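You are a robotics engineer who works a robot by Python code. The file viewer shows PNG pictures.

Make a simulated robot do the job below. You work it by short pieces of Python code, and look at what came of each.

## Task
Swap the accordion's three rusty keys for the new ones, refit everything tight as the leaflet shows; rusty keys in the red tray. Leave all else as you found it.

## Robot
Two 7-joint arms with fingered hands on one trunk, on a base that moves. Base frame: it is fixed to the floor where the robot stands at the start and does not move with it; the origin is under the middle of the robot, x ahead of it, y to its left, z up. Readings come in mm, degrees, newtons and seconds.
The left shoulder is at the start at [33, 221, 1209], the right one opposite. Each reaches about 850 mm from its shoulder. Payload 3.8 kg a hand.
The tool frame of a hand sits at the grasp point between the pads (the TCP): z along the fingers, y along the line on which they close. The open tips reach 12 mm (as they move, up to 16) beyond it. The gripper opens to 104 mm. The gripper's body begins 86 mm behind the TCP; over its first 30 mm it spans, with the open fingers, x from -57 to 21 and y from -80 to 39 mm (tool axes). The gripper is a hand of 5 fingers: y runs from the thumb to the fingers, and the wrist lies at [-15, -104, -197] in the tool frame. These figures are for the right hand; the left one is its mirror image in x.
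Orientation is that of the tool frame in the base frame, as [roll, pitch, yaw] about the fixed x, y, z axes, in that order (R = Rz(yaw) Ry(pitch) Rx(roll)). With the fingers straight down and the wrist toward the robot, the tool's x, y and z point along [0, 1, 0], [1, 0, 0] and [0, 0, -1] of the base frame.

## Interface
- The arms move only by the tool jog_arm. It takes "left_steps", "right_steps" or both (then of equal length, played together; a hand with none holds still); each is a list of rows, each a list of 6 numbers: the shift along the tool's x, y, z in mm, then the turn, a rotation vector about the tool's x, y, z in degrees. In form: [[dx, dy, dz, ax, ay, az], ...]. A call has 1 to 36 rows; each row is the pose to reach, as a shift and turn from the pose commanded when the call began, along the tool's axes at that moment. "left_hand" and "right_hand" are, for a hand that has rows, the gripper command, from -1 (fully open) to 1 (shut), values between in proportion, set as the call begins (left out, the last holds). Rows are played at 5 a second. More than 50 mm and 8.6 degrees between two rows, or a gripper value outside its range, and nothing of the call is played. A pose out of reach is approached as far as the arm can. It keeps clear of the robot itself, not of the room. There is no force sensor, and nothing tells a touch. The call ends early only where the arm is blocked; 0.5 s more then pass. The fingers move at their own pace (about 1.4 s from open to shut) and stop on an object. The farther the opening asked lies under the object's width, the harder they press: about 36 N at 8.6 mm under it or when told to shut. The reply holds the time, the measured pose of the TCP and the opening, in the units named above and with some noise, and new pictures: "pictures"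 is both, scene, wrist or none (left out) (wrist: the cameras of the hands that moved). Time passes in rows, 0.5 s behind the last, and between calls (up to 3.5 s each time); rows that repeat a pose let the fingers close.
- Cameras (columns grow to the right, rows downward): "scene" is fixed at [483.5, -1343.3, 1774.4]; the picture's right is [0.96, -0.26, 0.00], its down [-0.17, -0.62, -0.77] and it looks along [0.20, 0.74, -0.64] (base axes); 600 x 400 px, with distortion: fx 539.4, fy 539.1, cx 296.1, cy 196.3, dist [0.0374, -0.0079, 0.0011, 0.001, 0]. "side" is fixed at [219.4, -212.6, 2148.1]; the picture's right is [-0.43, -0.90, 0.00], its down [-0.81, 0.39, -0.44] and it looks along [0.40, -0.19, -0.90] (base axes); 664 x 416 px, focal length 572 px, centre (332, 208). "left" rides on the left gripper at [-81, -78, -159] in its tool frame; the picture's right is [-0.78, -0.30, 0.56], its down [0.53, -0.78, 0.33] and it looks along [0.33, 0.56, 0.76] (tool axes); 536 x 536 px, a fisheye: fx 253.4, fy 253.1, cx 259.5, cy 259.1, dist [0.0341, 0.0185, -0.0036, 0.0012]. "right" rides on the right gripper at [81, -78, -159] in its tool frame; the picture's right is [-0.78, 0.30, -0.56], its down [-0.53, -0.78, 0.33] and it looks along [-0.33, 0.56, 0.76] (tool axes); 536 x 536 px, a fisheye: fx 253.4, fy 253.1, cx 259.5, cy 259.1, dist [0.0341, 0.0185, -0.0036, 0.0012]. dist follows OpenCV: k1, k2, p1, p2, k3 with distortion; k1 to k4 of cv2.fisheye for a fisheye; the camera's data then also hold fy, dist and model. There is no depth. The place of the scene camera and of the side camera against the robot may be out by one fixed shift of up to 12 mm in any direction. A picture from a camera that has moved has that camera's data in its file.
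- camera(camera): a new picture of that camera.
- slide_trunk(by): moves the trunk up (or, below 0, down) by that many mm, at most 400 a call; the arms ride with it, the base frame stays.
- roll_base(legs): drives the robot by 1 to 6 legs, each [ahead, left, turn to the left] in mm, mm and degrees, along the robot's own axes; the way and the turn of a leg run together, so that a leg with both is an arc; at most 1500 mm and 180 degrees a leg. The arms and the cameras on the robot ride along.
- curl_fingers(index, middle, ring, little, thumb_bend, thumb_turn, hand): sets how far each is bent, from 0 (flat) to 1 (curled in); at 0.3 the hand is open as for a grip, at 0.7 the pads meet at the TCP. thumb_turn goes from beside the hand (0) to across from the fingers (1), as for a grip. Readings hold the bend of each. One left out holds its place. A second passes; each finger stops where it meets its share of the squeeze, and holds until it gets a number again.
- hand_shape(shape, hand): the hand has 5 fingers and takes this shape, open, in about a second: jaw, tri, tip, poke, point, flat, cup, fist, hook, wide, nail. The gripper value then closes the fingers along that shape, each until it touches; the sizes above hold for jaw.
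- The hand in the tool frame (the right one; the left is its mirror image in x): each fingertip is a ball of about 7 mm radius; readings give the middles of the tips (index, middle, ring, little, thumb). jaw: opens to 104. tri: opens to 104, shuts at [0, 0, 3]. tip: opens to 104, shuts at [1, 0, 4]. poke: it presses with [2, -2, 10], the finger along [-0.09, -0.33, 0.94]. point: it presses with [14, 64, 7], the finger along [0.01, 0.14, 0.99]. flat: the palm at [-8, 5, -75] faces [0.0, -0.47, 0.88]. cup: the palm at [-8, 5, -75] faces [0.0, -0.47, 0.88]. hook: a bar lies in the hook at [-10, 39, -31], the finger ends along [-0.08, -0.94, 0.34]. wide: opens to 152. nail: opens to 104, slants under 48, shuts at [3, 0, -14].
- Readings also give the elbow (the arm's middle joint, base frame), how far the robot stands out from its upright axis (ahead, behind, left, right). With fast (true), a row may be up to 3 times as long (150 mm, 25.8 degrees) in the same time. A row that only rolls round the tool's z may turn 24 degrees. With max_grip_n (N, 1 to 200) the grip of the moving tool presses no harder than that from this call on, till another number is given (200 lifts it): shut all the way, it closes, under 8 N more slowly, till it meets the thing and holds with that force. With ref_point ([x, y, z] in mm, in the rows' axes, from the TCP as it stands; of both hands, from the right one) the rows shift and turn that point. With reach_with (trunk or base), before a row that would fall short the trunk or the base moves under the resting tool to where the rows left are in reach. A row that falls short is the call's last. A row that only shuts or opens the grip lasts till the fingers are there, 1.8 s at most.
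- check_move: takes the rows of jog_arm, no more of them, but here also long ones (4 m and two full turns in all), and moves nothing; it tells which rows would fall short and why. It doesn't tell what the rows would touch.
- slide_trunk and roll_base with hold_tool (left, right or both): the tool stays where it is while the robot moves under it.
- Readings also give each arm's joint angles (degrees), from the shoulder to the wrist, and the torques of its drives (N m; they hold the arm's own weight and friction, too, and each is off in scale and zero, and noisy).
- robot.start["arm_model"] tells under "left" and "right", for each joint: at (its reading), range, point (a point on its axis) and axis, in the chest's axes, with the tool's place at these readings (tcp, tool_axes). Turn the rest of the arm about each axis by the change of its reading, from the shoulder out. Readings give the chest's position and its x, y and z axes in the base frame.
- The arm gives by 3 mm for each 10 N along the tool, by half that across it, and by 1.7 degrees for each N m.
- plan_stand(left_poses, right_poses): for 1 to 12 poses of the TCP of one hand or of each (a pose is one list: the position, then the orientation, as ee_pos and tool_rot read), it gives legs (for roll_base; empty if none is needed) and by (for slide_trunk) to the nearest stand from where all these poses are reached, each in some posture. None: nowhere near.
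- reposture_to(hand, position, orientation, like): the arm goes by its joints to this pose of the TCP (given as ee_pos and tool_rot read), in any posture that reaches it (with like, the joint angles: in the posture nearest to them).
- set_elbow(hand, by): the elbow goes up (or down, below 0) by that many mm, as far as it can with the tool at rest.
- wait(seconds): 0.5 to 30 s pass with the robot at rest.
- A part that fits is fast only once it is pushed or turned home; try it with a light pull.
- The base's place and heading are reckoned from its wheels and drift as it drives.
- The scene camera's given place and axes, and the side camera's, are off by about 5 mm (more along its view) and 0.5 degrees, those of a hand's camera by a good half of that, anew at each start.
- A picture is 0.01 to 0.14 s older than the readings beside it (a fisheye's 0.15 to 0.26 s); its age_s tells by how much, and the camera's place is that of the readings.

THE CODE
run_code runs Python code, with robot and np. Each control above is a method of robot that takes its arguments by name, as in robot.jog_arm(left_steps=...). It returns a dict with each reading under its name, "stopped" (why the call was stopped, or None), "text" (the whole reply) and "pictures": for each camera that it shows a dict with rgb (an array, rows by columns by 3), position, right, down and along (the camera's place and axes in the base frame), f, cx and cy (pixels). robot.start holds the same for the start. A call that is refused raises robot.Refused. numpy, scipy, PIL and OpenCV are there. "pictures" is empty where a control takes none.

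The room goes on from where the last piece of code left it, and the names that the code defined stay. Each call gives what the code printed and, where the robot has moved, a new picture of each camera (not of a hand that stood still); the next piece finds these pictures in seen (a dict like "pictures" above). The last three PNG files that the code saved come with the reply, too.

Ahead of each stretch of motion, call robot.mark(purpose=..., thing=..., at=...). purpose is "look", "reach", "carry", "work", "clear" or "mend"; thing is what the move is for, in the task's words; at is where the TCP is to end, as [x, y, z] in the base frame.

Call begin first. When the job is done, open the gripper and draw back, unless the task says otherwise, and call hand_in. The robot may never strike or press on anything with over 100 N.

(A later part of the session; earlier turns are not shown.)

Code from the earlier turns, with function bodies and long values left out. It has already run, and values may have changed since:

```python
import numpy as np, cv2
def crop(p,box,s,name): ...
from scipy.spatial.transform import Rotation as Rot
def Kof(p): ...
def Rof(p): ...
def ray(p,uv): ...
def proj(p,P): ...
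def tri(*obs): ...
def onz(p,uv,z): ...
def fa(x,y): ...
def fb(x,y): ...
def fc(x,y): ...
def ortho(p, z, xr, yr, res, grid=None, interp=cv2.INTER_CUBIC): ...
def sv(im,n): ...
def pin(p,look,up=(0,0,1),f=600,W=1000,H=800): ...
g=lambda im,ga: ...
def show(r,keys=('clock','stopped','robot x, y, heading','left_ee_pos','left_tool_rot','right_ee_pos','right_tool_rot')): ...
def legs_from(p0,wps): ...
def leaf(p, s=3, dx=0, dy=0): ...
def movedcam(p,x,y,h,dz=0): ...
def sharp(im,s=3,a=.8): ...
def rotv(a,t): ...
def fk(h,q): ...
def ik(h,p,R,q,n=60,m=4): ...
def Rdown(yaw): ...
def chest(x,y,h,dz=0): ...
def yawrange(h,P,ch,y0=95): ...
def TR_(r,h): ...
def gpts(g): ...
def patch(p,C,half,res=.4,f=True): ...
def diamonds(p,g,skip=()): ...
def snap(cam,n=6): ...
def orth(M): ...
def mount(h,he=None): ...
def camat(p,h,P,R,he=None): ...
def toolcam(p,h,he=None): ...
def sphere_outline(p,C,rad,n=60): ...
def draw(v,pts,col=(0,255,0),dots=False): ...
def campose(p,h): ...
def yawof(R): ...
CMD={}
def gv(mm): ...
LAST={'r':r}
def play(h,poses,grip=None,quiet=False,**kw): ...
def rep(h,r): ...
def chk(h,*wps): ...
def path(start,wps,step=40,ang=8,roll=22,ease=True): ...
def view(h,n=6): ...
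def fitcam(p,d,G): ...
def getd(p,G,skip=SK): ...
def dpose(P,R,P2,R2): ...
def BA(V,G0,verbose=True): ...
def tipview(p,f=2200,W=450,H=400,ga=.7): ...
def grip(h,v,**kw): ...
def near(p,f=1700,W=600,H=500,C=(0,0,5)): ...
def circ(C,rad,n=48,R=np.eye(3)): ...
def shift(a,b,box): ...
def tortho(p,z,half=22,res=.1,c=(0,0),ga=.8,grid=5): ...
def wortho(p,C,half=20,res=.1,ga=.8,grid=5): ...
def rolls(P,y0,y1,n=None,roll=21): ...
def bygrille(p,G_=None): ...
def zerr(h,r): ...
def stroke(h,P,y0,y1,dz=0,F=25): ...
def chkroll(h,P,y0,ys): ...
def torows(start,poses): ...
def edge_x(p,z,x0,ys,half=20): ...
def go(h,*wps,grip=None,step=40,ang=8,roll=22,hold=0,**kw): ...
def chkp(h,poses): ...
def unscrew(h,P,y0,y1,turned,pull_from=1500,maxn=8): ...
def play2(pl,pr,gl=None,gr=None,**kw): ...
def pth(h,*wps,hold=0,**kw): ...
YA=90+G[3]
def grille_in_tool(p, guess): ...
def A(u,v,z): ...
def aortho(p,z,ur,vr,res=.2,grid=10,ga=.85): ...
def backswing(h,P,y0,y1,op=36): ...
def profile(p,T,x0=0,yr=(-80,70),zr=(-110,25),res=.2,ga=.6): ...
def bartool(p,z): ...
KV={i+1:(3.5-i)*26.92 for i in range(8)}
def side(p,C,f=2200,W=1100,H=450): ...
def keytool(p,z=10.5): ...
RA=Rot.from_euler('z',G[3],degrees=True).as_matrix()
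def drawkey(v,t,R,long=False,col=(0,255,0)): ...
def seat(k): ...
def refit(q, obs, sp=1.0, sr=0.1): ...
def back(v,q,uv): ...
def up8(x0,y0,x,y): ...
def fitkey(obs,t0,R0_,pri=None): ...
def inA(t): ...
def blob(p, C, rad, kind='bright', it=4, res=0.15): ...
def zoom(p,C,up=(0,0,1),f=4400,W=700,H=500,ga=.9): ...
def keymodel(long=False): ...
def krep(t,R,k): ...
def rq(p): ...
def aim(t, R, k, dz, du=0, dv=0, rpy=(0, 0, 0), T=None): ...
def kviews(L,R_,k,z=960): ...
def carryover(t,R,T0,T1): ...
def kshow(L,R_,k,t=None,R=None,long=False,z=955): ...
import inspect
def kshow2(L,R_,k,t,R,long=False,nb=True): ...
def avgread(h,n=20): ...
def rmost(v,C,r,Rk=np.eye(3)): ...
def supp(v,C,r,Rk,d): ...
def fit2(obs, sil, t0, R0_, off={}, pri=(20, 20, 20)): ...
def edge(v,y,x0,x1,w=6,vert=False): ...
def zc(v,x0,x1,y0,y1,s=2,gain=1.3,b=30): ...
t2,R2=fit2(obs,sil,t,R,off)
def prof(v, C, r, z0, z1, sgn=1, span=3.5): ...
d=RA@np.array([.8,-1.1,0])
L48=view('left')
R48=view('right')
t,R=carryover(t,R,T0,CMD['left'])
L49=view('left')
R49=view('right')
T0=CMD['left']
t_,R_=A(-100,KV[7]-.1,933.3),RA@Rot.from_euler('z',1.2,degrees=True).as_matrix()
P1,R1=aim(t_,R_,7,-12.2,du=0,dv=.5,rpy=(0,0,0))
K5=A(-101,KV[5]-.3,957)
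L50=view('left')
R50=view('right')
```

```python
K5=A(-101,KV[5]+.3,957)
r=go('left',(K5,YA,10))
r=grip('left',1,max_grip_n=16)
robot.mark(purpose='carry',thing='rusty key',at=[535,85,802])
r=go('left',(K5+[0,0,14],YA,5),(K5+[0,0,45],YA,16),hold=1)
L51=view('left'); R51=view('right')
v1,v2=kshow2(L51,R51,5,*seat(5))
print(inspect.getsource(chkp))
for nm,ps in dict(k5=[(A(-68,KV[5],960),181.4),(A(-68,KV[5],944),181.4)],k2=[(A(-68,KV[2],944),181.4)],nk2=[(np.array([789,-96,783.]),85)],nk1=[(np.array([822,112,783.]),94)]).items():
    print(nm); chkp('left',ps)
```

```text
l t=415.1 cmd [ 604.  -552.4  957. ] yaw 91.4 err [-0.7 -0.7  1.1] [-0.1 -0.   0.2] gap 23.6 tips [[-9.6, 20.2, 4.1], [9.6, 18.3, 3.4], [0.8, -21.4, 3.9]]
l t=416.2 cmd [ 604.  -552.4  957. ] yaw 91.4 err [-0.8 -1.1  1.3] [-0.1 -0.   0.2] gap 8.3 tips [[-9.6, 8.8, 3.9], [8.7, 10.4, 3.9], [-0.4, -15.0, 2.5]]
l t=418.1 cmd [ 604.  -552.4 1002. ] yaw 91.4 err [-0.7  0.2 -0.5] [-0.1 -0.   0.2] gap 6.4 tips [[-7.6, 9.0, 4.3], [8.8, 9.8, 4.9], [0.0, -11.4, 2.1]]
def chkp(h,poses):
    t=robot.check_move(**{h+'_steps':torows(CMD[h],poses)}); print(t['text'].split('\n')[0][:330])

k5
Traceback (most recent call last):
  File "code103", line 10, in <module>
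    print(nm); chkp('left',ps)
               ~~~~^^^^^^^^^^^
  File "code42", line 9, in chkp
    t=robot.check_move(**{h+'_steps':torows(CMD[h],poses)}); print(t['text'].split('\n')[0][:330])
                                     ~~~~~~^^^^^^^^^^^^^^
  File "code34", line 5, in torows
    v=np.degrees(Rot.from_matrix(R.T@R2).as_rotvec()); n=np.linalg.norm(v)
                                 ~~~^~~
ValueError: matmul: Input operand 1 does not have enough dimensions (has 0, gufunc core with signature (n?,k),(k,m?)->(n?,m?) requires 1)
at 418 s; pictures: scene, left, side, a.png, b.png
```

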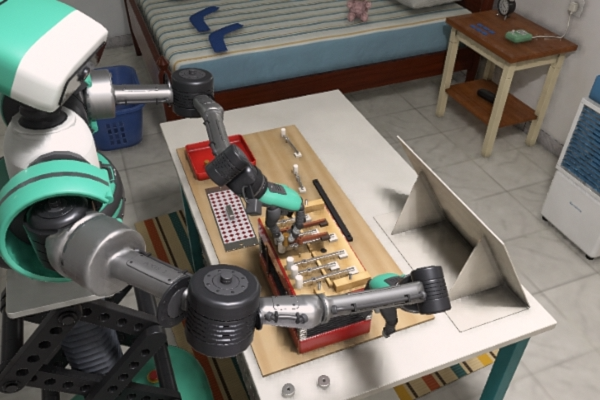

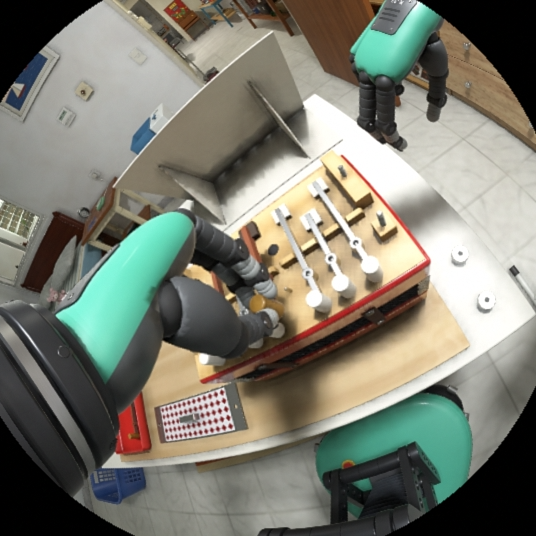

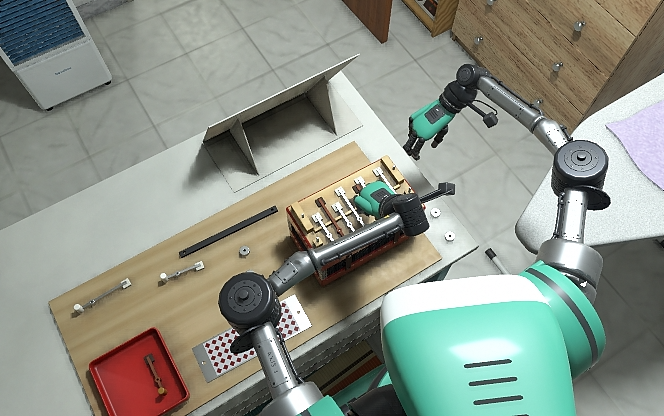

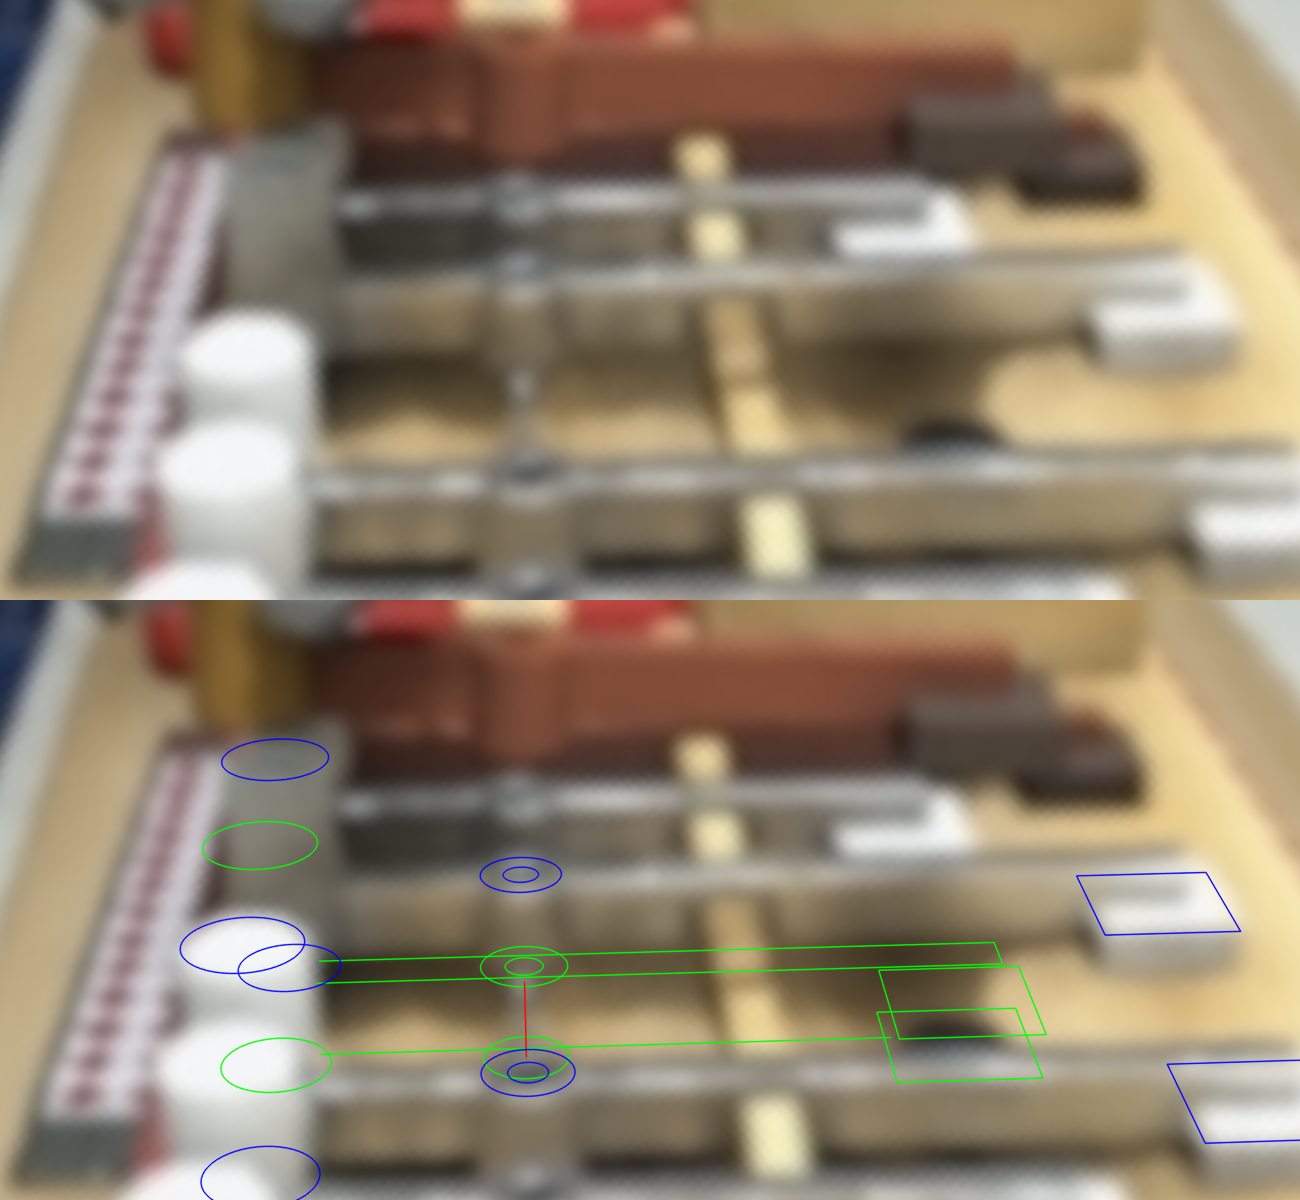

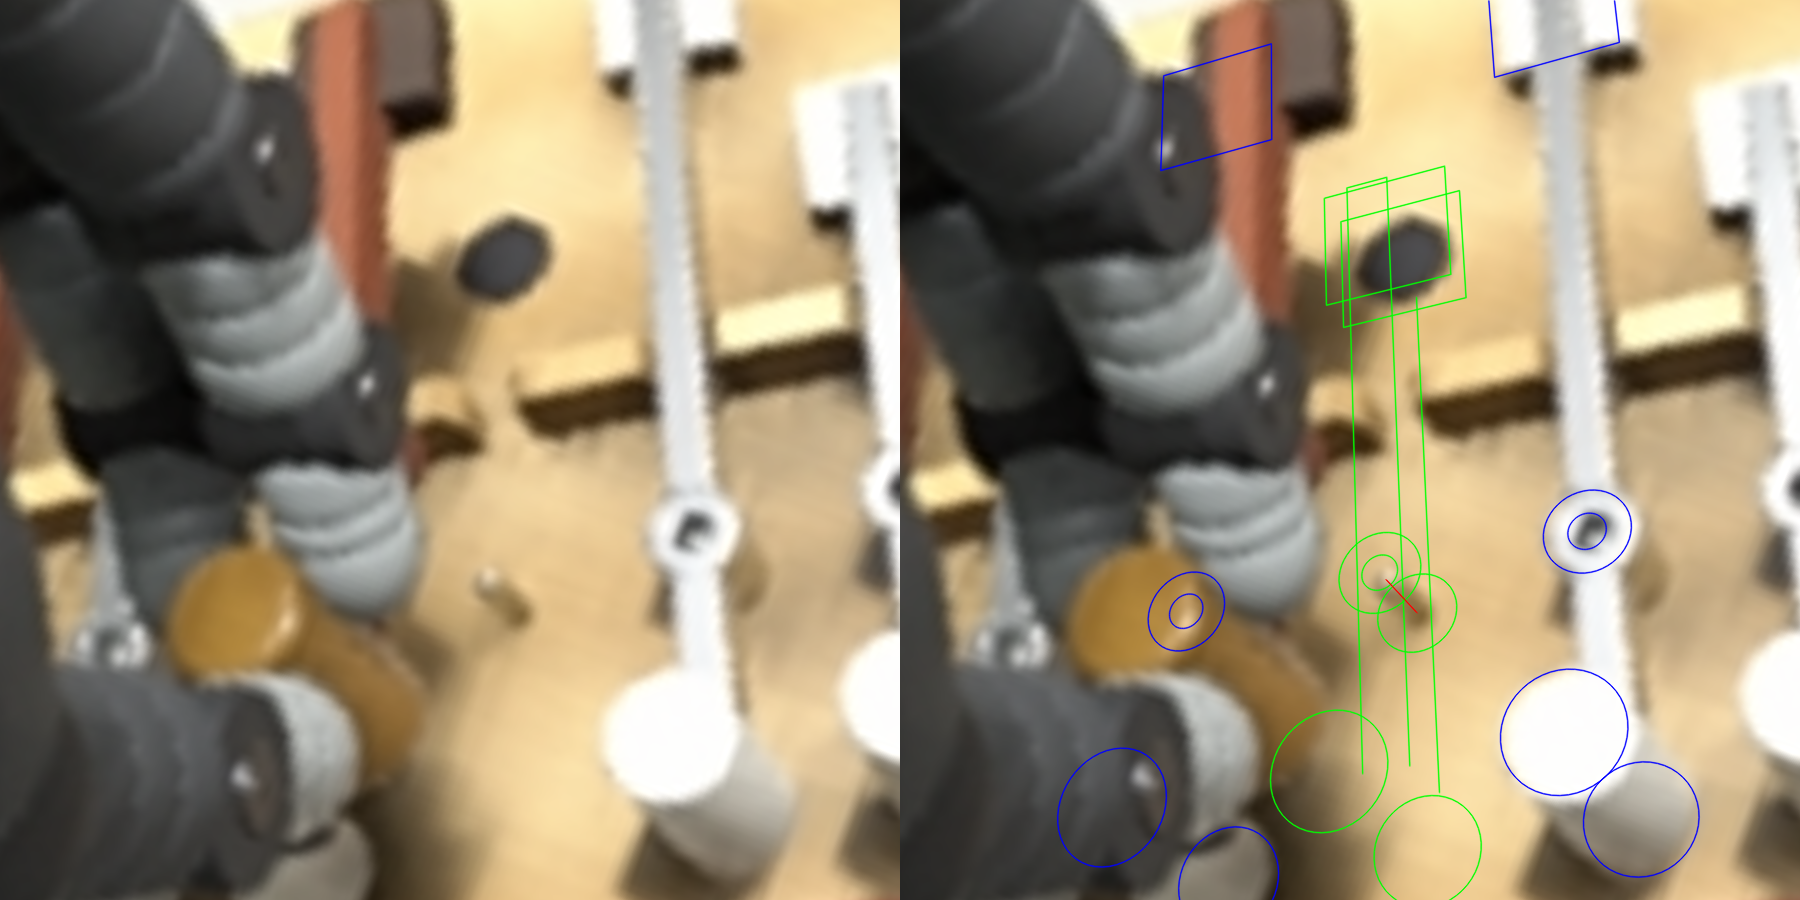

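```python
def ck(h,*wps):
    ps=[(np.array(P,float),Rdown(y) if np.isscalar(y) else y) for P,y in wps]
    tt=robot.check_move(**{h+'_steps':torows(CMD[h],ps)}); print(tt['text'][:600])
print('k5');ck('left',(A(-68,KV[5],990),140),(A(-68,KV[5],970),181.4),(A(-68,KV[5],944),181.4))
print('k2');ck('left',(A(-68,KV[2],990),140),(A(-68,KV[2],944),181.4))
print('nk2');ck('left',((600,-300,1000),90),((789,-96,830),85),((789,-96,783),85))
print('nk1');ck('left',((600,-300,1000),90),((822,112,830),94),((822,112,783),94))
print({k:v for k,v in LAST['r'].items() if k not in('pictures','text')})
```

```text
k5
left hand would fall short: row 2, 3 (row 2: joint 2, 6 at its end (1 is at the shoulder); short by 13.0 mm and 27.0 degrees; no clear posture reaches the last pose from here; it does with the base 0.0 mm ahead and -100.0 to the left; it does with the tool turned by [-10.0, -11.0, 0.0] degrees about the base axes; with reach_with the robot looks for a place from which the rows are in reach)
left fingertips at the last pose, as now bent (base frame): [[644.0, -543.0, 940.0], [627.0, -542.0, 940.0], [612.0, -557.0, 1010.0], [600.0, -558.0, 1015.0], [637.0, -563.0, 941.0]]
k2
every row is in reach
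left fingertips at the last pose, as now bent (base frame): [[642.0, -462.0, 940.0], [625.0, -461.0, 940.0], [610.0, -476.0, 1010.0], [598.0, -477.0, 1015.0], [635.0, -482.0, 941.0]]
nk2
every row is in reach
left fingertips at the last pose, as now bent (base frame): [[797.0, -105.0, 779.0], [799.0, -88.0, 779.0], [787.0, -71.0, 849.0], [787.0, -59.0, 854.0], [777.0, -95.0, 780.0]]
nk1
left hand would fall short: row 2, 3 (row 2: the arm is stretched; short by 11.0 mm and 0.0 degrees; the last pose is in reach with the trunk moved by -150.0 mm; with reach_with the robot looks for a place from which the rows are in reach)
left fingertips at the last pose, as now bent (base frame): [[831.0, 105.0, 779.0], [831.0, 122.0, 779.0], [815.0, 137.0, 849.0], [814.0, 149.0, 854.0], [810.0, 111.0, 780.0]]
{'stopped': None, 'clock': 418.1, 'left_ee_pos': [603.3, -552.2, 1001.5], 'left_tool_rot': [180.0, 0.1, 91.6], 'left_finger_gap': 6.4, 'left_shape': 'tri', 'left_bend': [0.69, 0.68, 1.0, 1.0, 0.67, 1.0], 'left_fingertips': [[-7.6, 9.0, 4.3], [8.8, 9.8, 4.9], [24.7, -4.1, -65.9], [37.0, -5.4, -71.4], [0.0, -11.4, 2.1]], 'left_joint angles': [88.0, 0.7, -86.5, 98.3, 46.9, -96.8, 92.0], 'left_joint torques': [11.13, -1.88, 5.83, 0.5, -0.63, 0.13, -0.2], 'left_elbow': [491.4, -211.9, 1179.5], 'right_ee_pos': [724.9, -764.8, 935.1], 'right_tool_rot': [-180.0, -0.1, -179.9], 'right_finger_gap': 42.1, 'right_shape': 'tri', 'right_bend': [0.54, 0.55, 0.95, 0.96, 0.53, 1.0], 'right_fingertips': [[8.6, 28.6, 3.2], [-8.5, 27.2, 2.0], [-24.9, -6.9, -56.1], [-36.3, -8.9, -62.0], [0.4, -27.6, 3.0]], 'right_joint angles': [95.5, 57.3, -106.6, 59.4, 136.7, -77.1, -94.9], 'right_joint torques': [13.83, -0.28, 6.32, -2.13, 0.74, -0.08, -0.1], 'right_elbow': [415.1, -862.8, 1203.2], "left joints allow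 a turn about the tool's z of": [170.0, -70.0], 'trunk travel left (down, up)': [-284.0, 172.0], 'robot x, y, heading': [181.2, -427.3, 3.0], 'stands out': [589.0, 360.0, 333.0, 530.0], 'chest position': [173.0, -425.0, 1212.3], 'chest axes': [[0.9954, 0.0531, -0.0799], [-0.0532, 0.9986, 0.0002], [0.0798, 0.0041, 0.9968]]}
at 418 s; pictures: scene, side
```

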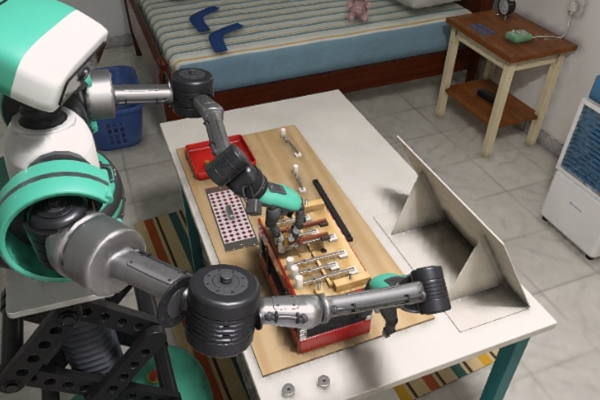

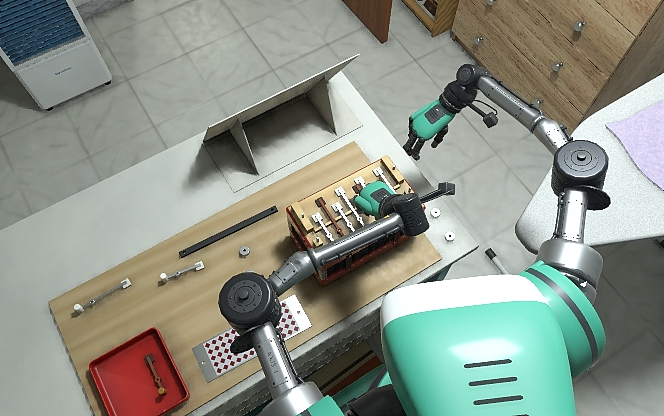

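```python
def tiltR(yaw,ax,ay):  # lean about the tool's own x and y
    return Rdown(yaw)@Rot.from_rotvec(np.radians([ax,ay,0])).as_matrix()
def ck(h,*wps,n=170):
    ps=[(np.array(P,float),Rdown(y) if np.isscalar(y) else y) for P,y in wps]
    tt=robot.check_move(**{h+'_steps':torows(CMD[h],ps)}); print(tt['text'].split('\n')[0][:n])
NK2=np.array([792,-63,797.5])
for psi,ay in((25,0),(25,10),(25,15),(25,20),(15,15),(15,20),(35,10)):
    Rr=tiltR(-5+psi,0,ay); print(psi,ay,'wrist',(NK2+Rr@[15,-104,-197]).round(0),end=' ')
    ck('left',((600,-200,1000),80),((650,-50,900),50),(NK2+[0,0,30],Rr),(NK2,Rr),n=260)
for psi,ay in((25,15),(25,20),(15,20)):
    Rr=tiltR(YA+psi,0,ay); print(psi,ay,'place',end=' '); ck('left',(A(-100,KV[5],1000),Rr),(A(-100,KV[5],957),Rr))
```

```text
25 0 wrist [771.  40. 994.] left hand would fall short: row 3, 4 (row 3: the arm is stretched; short by 17.0 mm and 3.0 degrees; the last pose is in reach with the trunk moved by -150.0 mm; with reach_with the robot looks for a place from which the rows are in reach)
25 10 wrist [738.  28. 994.] every row is in reach
25 15 wrist [722.  22. 992.] every row is in reach
25 20 wrist [706.  17. 988.] every row is in reach
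15 15 wrist [738.  33. 992.] every row is in reach
15 20 wrist [721.  30. 988.] every row is in reach
35 10 wrist [723.  17. 994.] every row is in reach
25 15 place every row is in reach
25 20 place every row is in reach
15 20 place every row is in reach
at 418 s; pictures: scene, side
```

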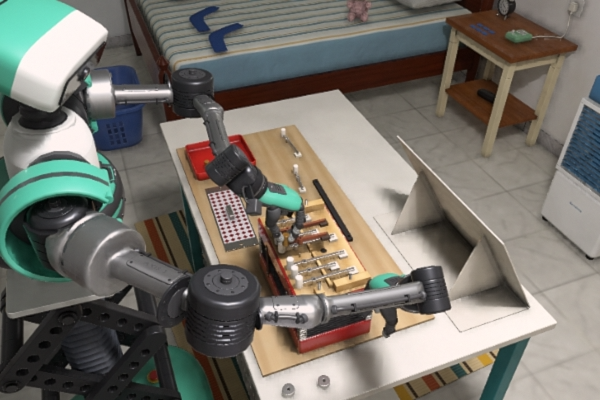

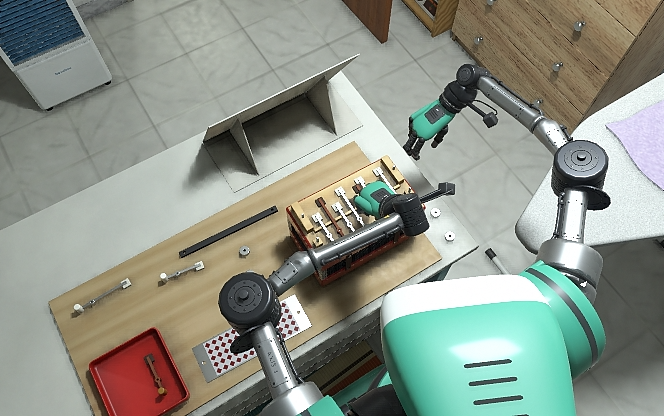

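```python
TR5=np.array([535,80,801.5])
r=go('left',((590,-330,1000),YA,45),((545,30,890),YA,45),(TR5+[0,0,35],YA,30),(TR5+[0,0,8],YA,14),(TR5,YA,5),hold=1)
L52=view('left')
v=pin(camat(L52,'left',*L52['cmd']),TR5+[40,0,-20],up=(1,0,0),f=900,W=900,H=900); sv(v['rgb'],'a.png')
```

```text
l t=422.7 cmd [535.   80.  801.5] yaw 91.4 err [-0.9  0.4 -0.3] [-0.1 -0.   0.2] gap 6.7 tips [[-8.1, 8.6, 3.6], [10.9, 9.1, 2.9], [0.0, -11.4, 2.1]]
at 423 s; pictures: scene, left, side, a.png
```

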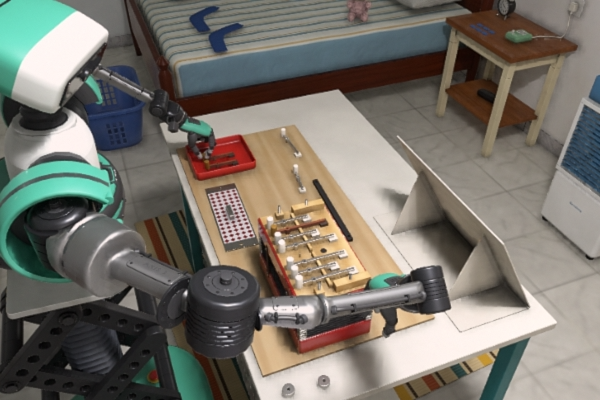

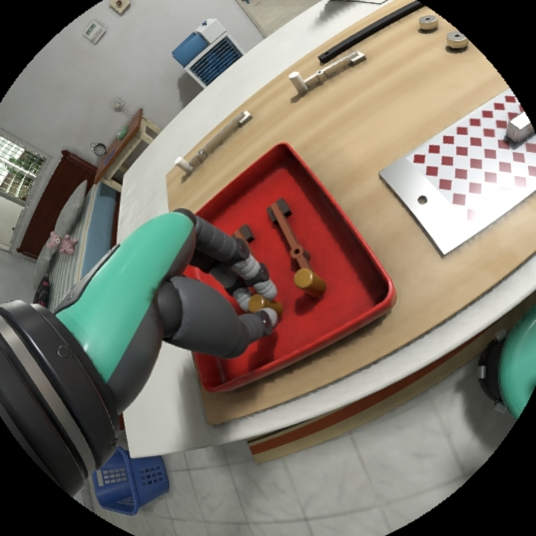

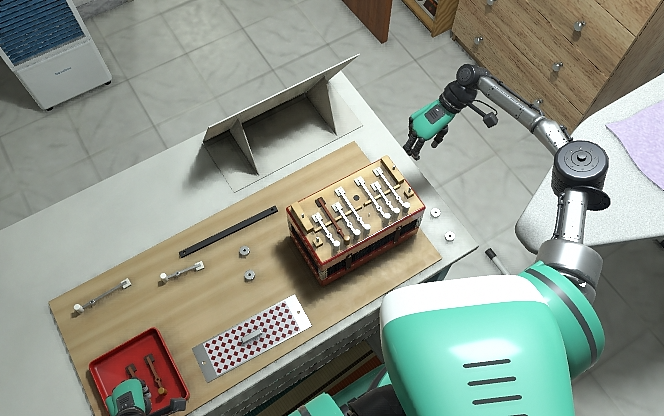

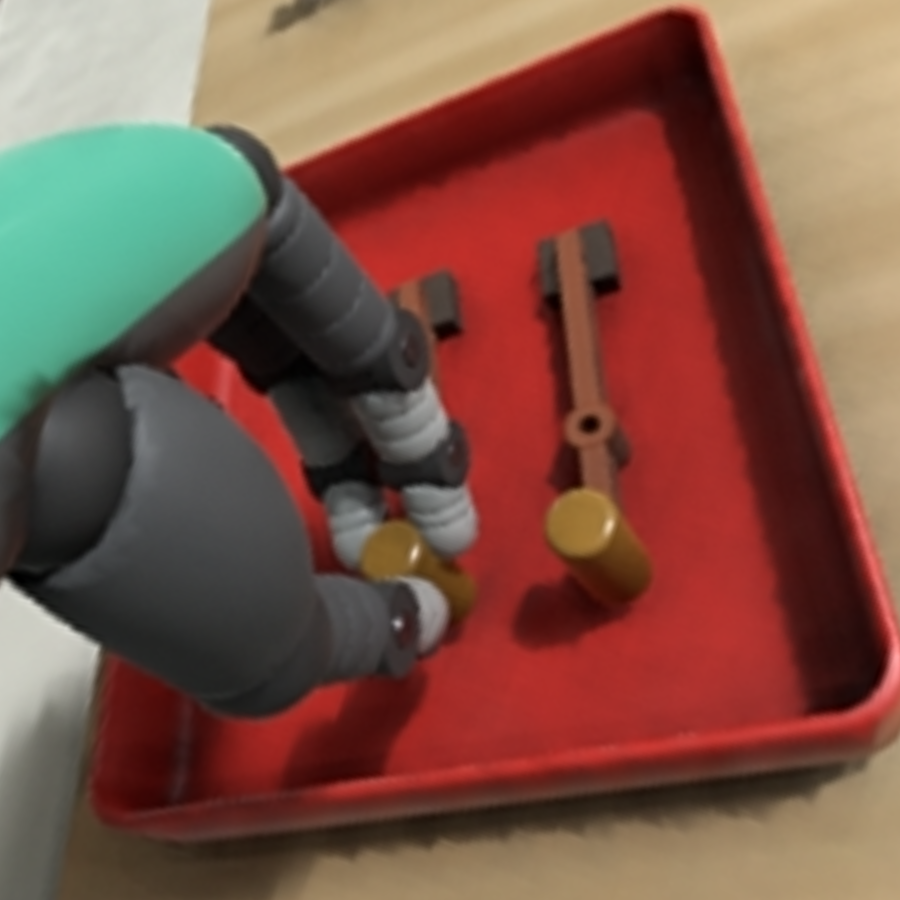

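```python
robot.mark(purpose='clear',thing='rusty key',at=[535,80,835])
r=grip('left',gv(28))
RN2=tiltR(-5+23,0,10); NK2=np.array([792,-63,798.5])
ck('left',((600,40,870),70),(NK2+[0,0,30],RN2),(NK2+[3,3,-1],RN2))
robot.mark(purpose='reach',thing='new short key',at=[float(x) for x in NK2])
r=go('left',(TR5+[0,0,40],YA,20),((620,30,875),65,40),(NK2+[-20,5,50],RN2,40),(NK2+[0,0,26],RN2,16),hold=2)
L53=view('left'); q=camat(L53,'left',*L53['cmd'])
v=pin(q,NK2+[0,-35,-15],up=(1,0,0),f=1800,W=1100,H=900); raw=v['rgb'].copy()
tk,Rk=np.array([792,-63,773.5]),Rot.from_euler('z',-95,degrees=True).as_matrix()
drawkey(v,tk,Rk); sv(np.vstack([raw,v['rgb']]),'a.png')
```

```text
l t=424.4 cmd [535.   80.  801.5] yaw 91.4 err [-0.4  0.1  0.7] [-0.1 -0.   0.2] gap 27.9 tips [[-9.3, 20.9, 4.3], [8.8, 21.5, 3.9], [-0.1, -22.1, 2.9]]
left hand would fall short: row 3 (row 3: the arm is stretched; short by 11.0 mm and 0.0 degrees; the last pose is in reach with the trunk moved by -100.0 mm; with reach_
l t=428.0 cmd [792.  -63.  824.5] yaw 18.0 err [ 0.3 -0.5  0. ] [-0.1  0.2  0.2] gap 28.1 tips [[-9.3, 20.9, 4.3], [8.8, 21.5, 3.9], [-0.1, -22.1, 2.9]]
at 428 s; pictures: scene, left, side, a.png
```

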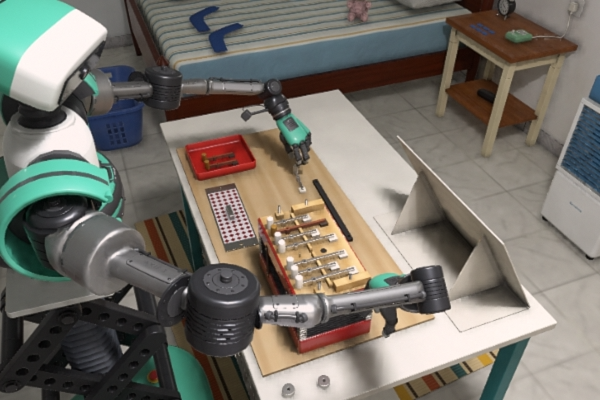

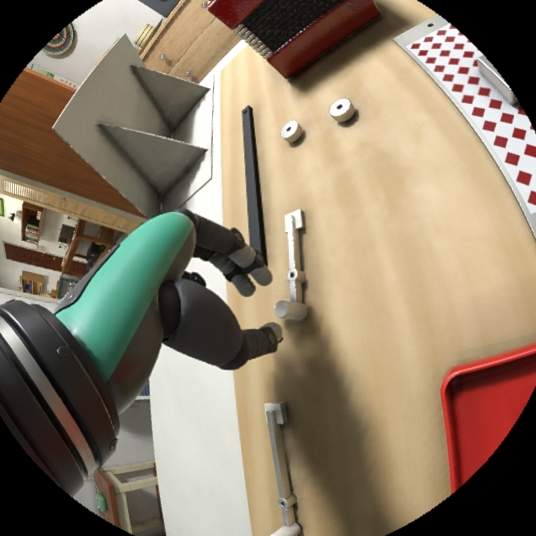

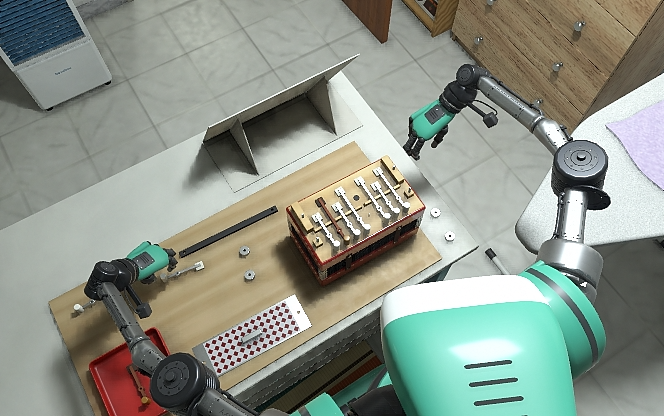

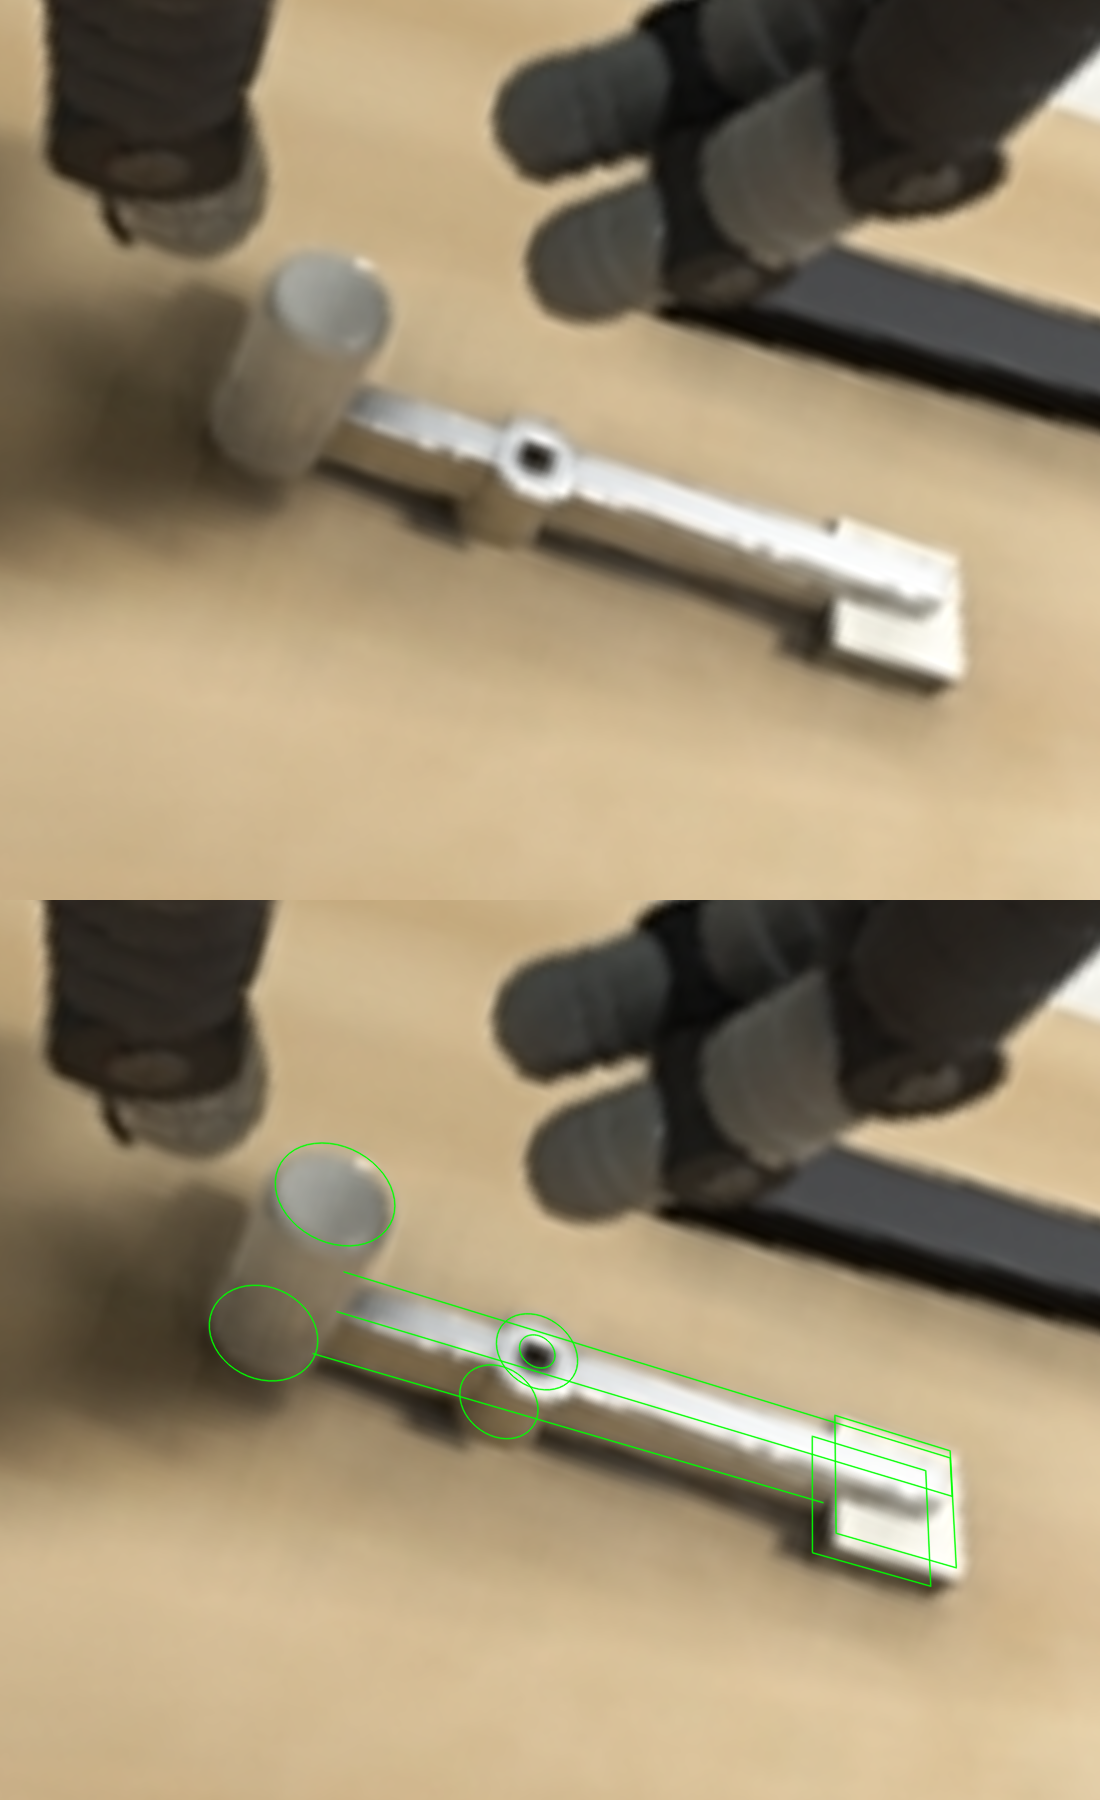

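```python
q0=camat(L52,'left',*L52['cmd']); v0=pin(q0,NK2+[0,-35,-15],f=2500,W=1100,H=600); raw=v0['rgb'].copy(); drawkey(v0,tk,Rk); sv(np.vstack([raw,v0['rgb']]),'b.png')
for z in(772.5,773.5,774.5):
    print(z,onz(v,(327,301),z+31),onz(v,(536,457),z+13.2),onz(v,(900,600),z+6.3))
for psi,ay in((25,10),(25,12),(25,14),(23,13),(23,15)):
    Rr=tiltR(-95+90+psi,0,ay); print(psi,ay,end=' '); ck('left',(NK2+[0,0,10],Rr),(NK2+[0,1,-1],Rr))
```

```text
772.5 [791.41 -62.37 803.5 ] [788.96 -95.17 785.7 ] [ 783.6  -152.09  778.8 ]
773.5 [790.64 -62.12 804.5 ] [788.28 -94.77 786.7 ] [ 782.97 -151.39  779.8 ]
774.5 [789.86 -61.88 805.5 ] [787.59 -94.36 787.7 ] [ 782.34 -150.69  780.8 ]
25 10 every row is in reach
25 12 every row is in reach
25 14 every row is in reach
23 13 every row is in reach
23 15 every row is in reach
at 428 s; pictures: scene, side, b.png
```

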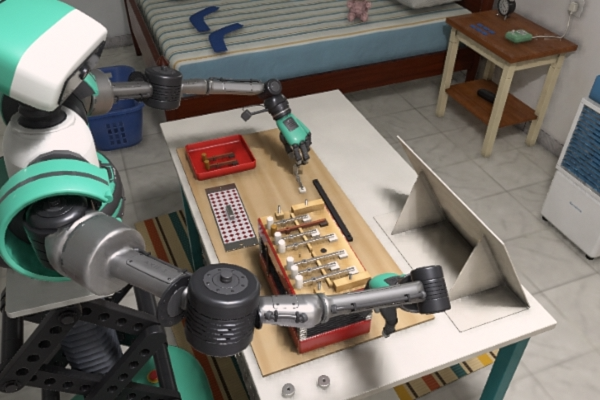

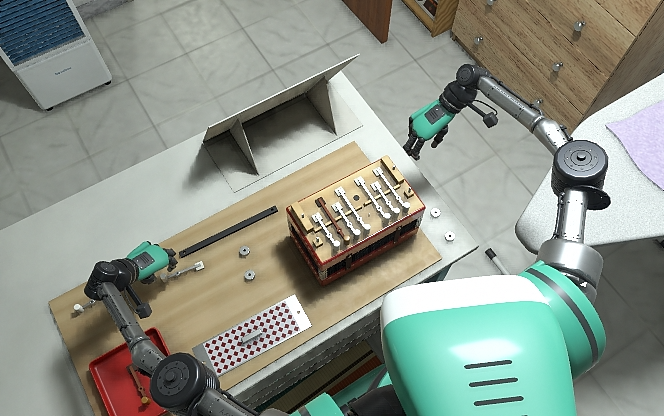

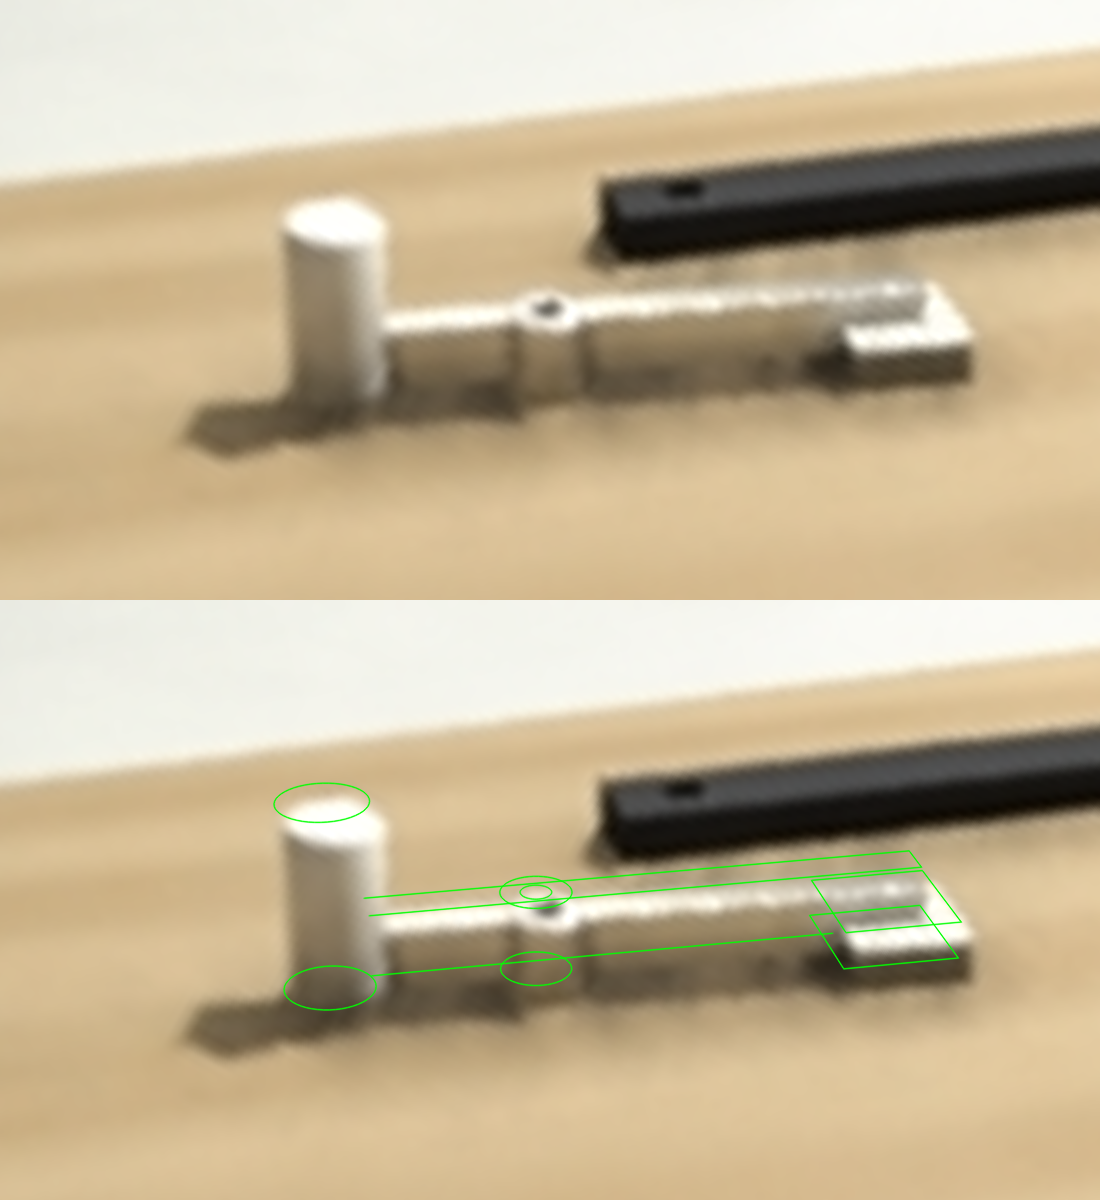

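```python
RN2=tiltR(20,0,11); NK2=np.array([791.3,-62.4,794.3])-RN2@[0,.8,3.3]; print(NK2)
r=go('left',(NK2+[0,0,12],RN2,14),(NK2,RN2,7))
r=grip('left',1,max_grip_n=14)
L54=view('left')
robot.mark(purpose='carry',thing='new short key',at=[float(x) for x in A(-100,KV[5],957)])
r=go('left',(NK2+[0,0,10],RN2,6),(NK2+[-10,0,45],RN2,18),hold=1)
L55=view('left')
tk,Rk=np.array([791.3,-62.4,772.5]),Rot.from_euler('z',-95,degrees=True).as_matrix()
t,R=carryover(tk,Rk,(NK2,RN2),CMD['left'])
out=[]
for L,(a,b) in((L54,(tk,Rk)),(L55,(t,R))):
    v=pin(camat(L,'left',*L['cmd']),a+b@[40,0,12],up=(1,0,0),f=1800,W=1100,H=600); drawkey(v,a,b); out.append(v['rgb'])
sv(np.vstack(out),'a.png')
```

```text
[790.43 -61.86 797.54]
l t=429.2 cmd [790.4 -61.9 797.5] yaw 20.0 err [-0.8 -0.5 -0.6] [-0.1  0.2  0.1] gap 28.1 tips [[-8.4, 20.7, 4.2], [8.8, 21.5, 3.9], [-0.1, -22.1, 2.9]]
l t=430.5 cmd [790.4 -61.9 797.5] yaw 20.0 err [ 0.4  0.5 -0. ] [0.  0.2 0.1] gap 6.2 tips [[-8.0, 7.8, 4.6], [9.1, 9.2, 3.6], [0.3, -13.4, 3.3]]
l t=432.0 cmd [780.4 -61.9 842.5] yaw 20.0 err [-0.8 -0.7 -0. ] [0.1 0.3 0. ] gap 5.7 tips [[-8.0, 7.8, 4.6], [8.3, 8.2, 3.9], [0.3, -13.4, 3.3]]
at 432 s; pictures: scene, left, side, a.png
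```

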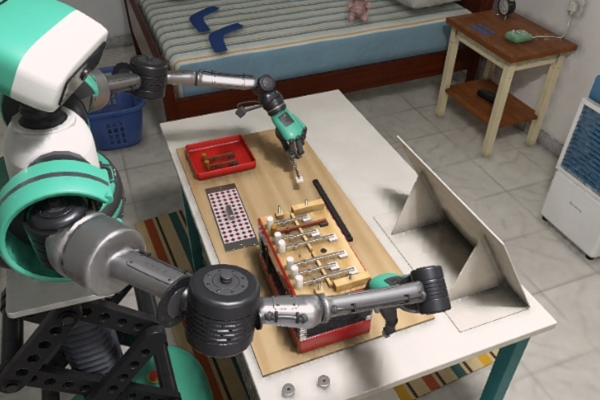

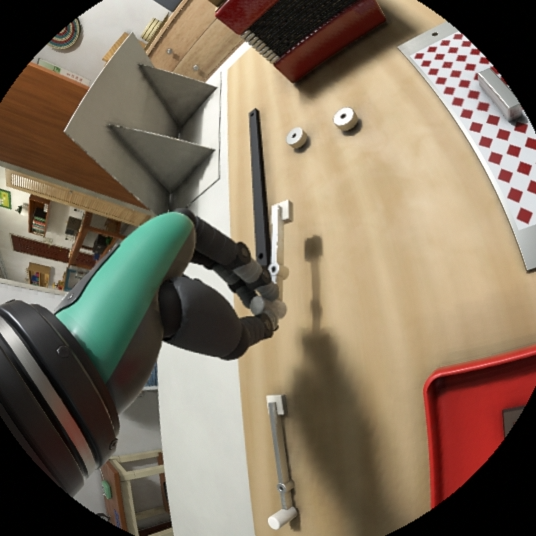

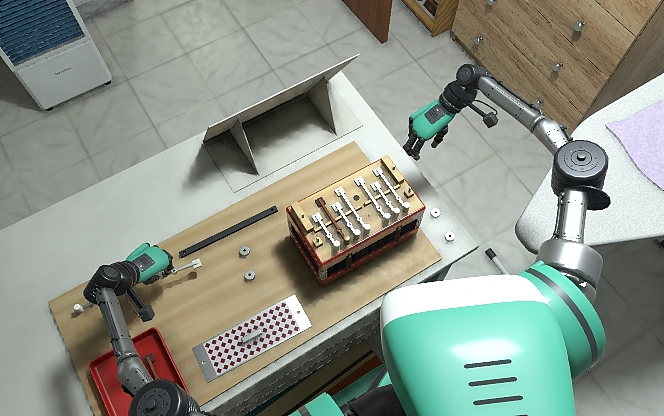

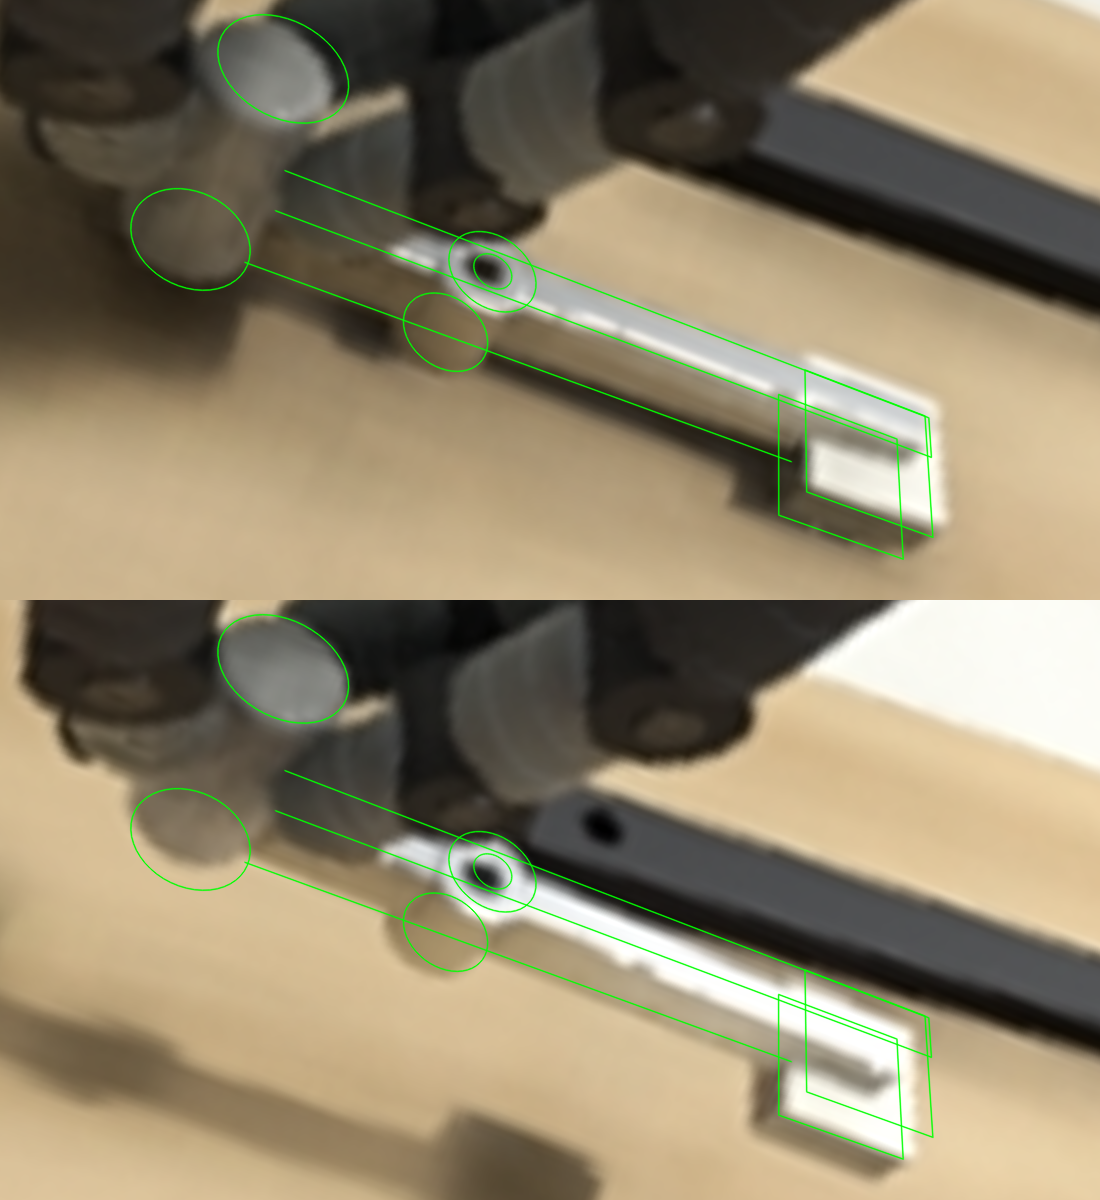

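```python
Rs=R@Rot.from_euler('y',3.5,degrees=True).as_matrix(); piv=t+R@[0,0,22]; t=piv-Rs@[0,0,22]; R=Rs
T0=CMD['left']; P1,R1=aim(t,R,5,12,du=0,dv=0,rpy=(0,-1,0)); print(P1,Rot.from_matrix(R1).as_euler('xyz',degrees=True))
r=go('left',((720,-130,975),tiltR(48,0,11),40),((630,-400,1025),tiltR(98,0,11),40),(P1+[0,0,35],R1,35),(P1,R1,12),hold=2)
t,R=carryover(t,R,T0,CMD['left']); krep(t,R,5)
L56=view('left'); R56=view('right')
v1,v2=kshow2(L56,R56,5,t,R)
```

```text
[ 603.97 -553.64  980.43] [175.87  -9.07 117.12]
l t=437.1 cmd [ 604.  -553.6  980.4] yaw 117.1 err [ 0.2 -0.5 -0.1] [ 0.   0.  -0.1] gap 5.7 tips [[-9.7, 5.6, 3.8], [9.4, 9.8, 4.2], [0.5, -12.3, 1.6]]
origin [-100.    -13.46  955.44] rpy [ 0. -1.  0.] hole-pin [-0.  0. 12.] pad [-12.01   0.    23.98]
at 437 s; pictures: scene, left, side, a.png, b.png
```

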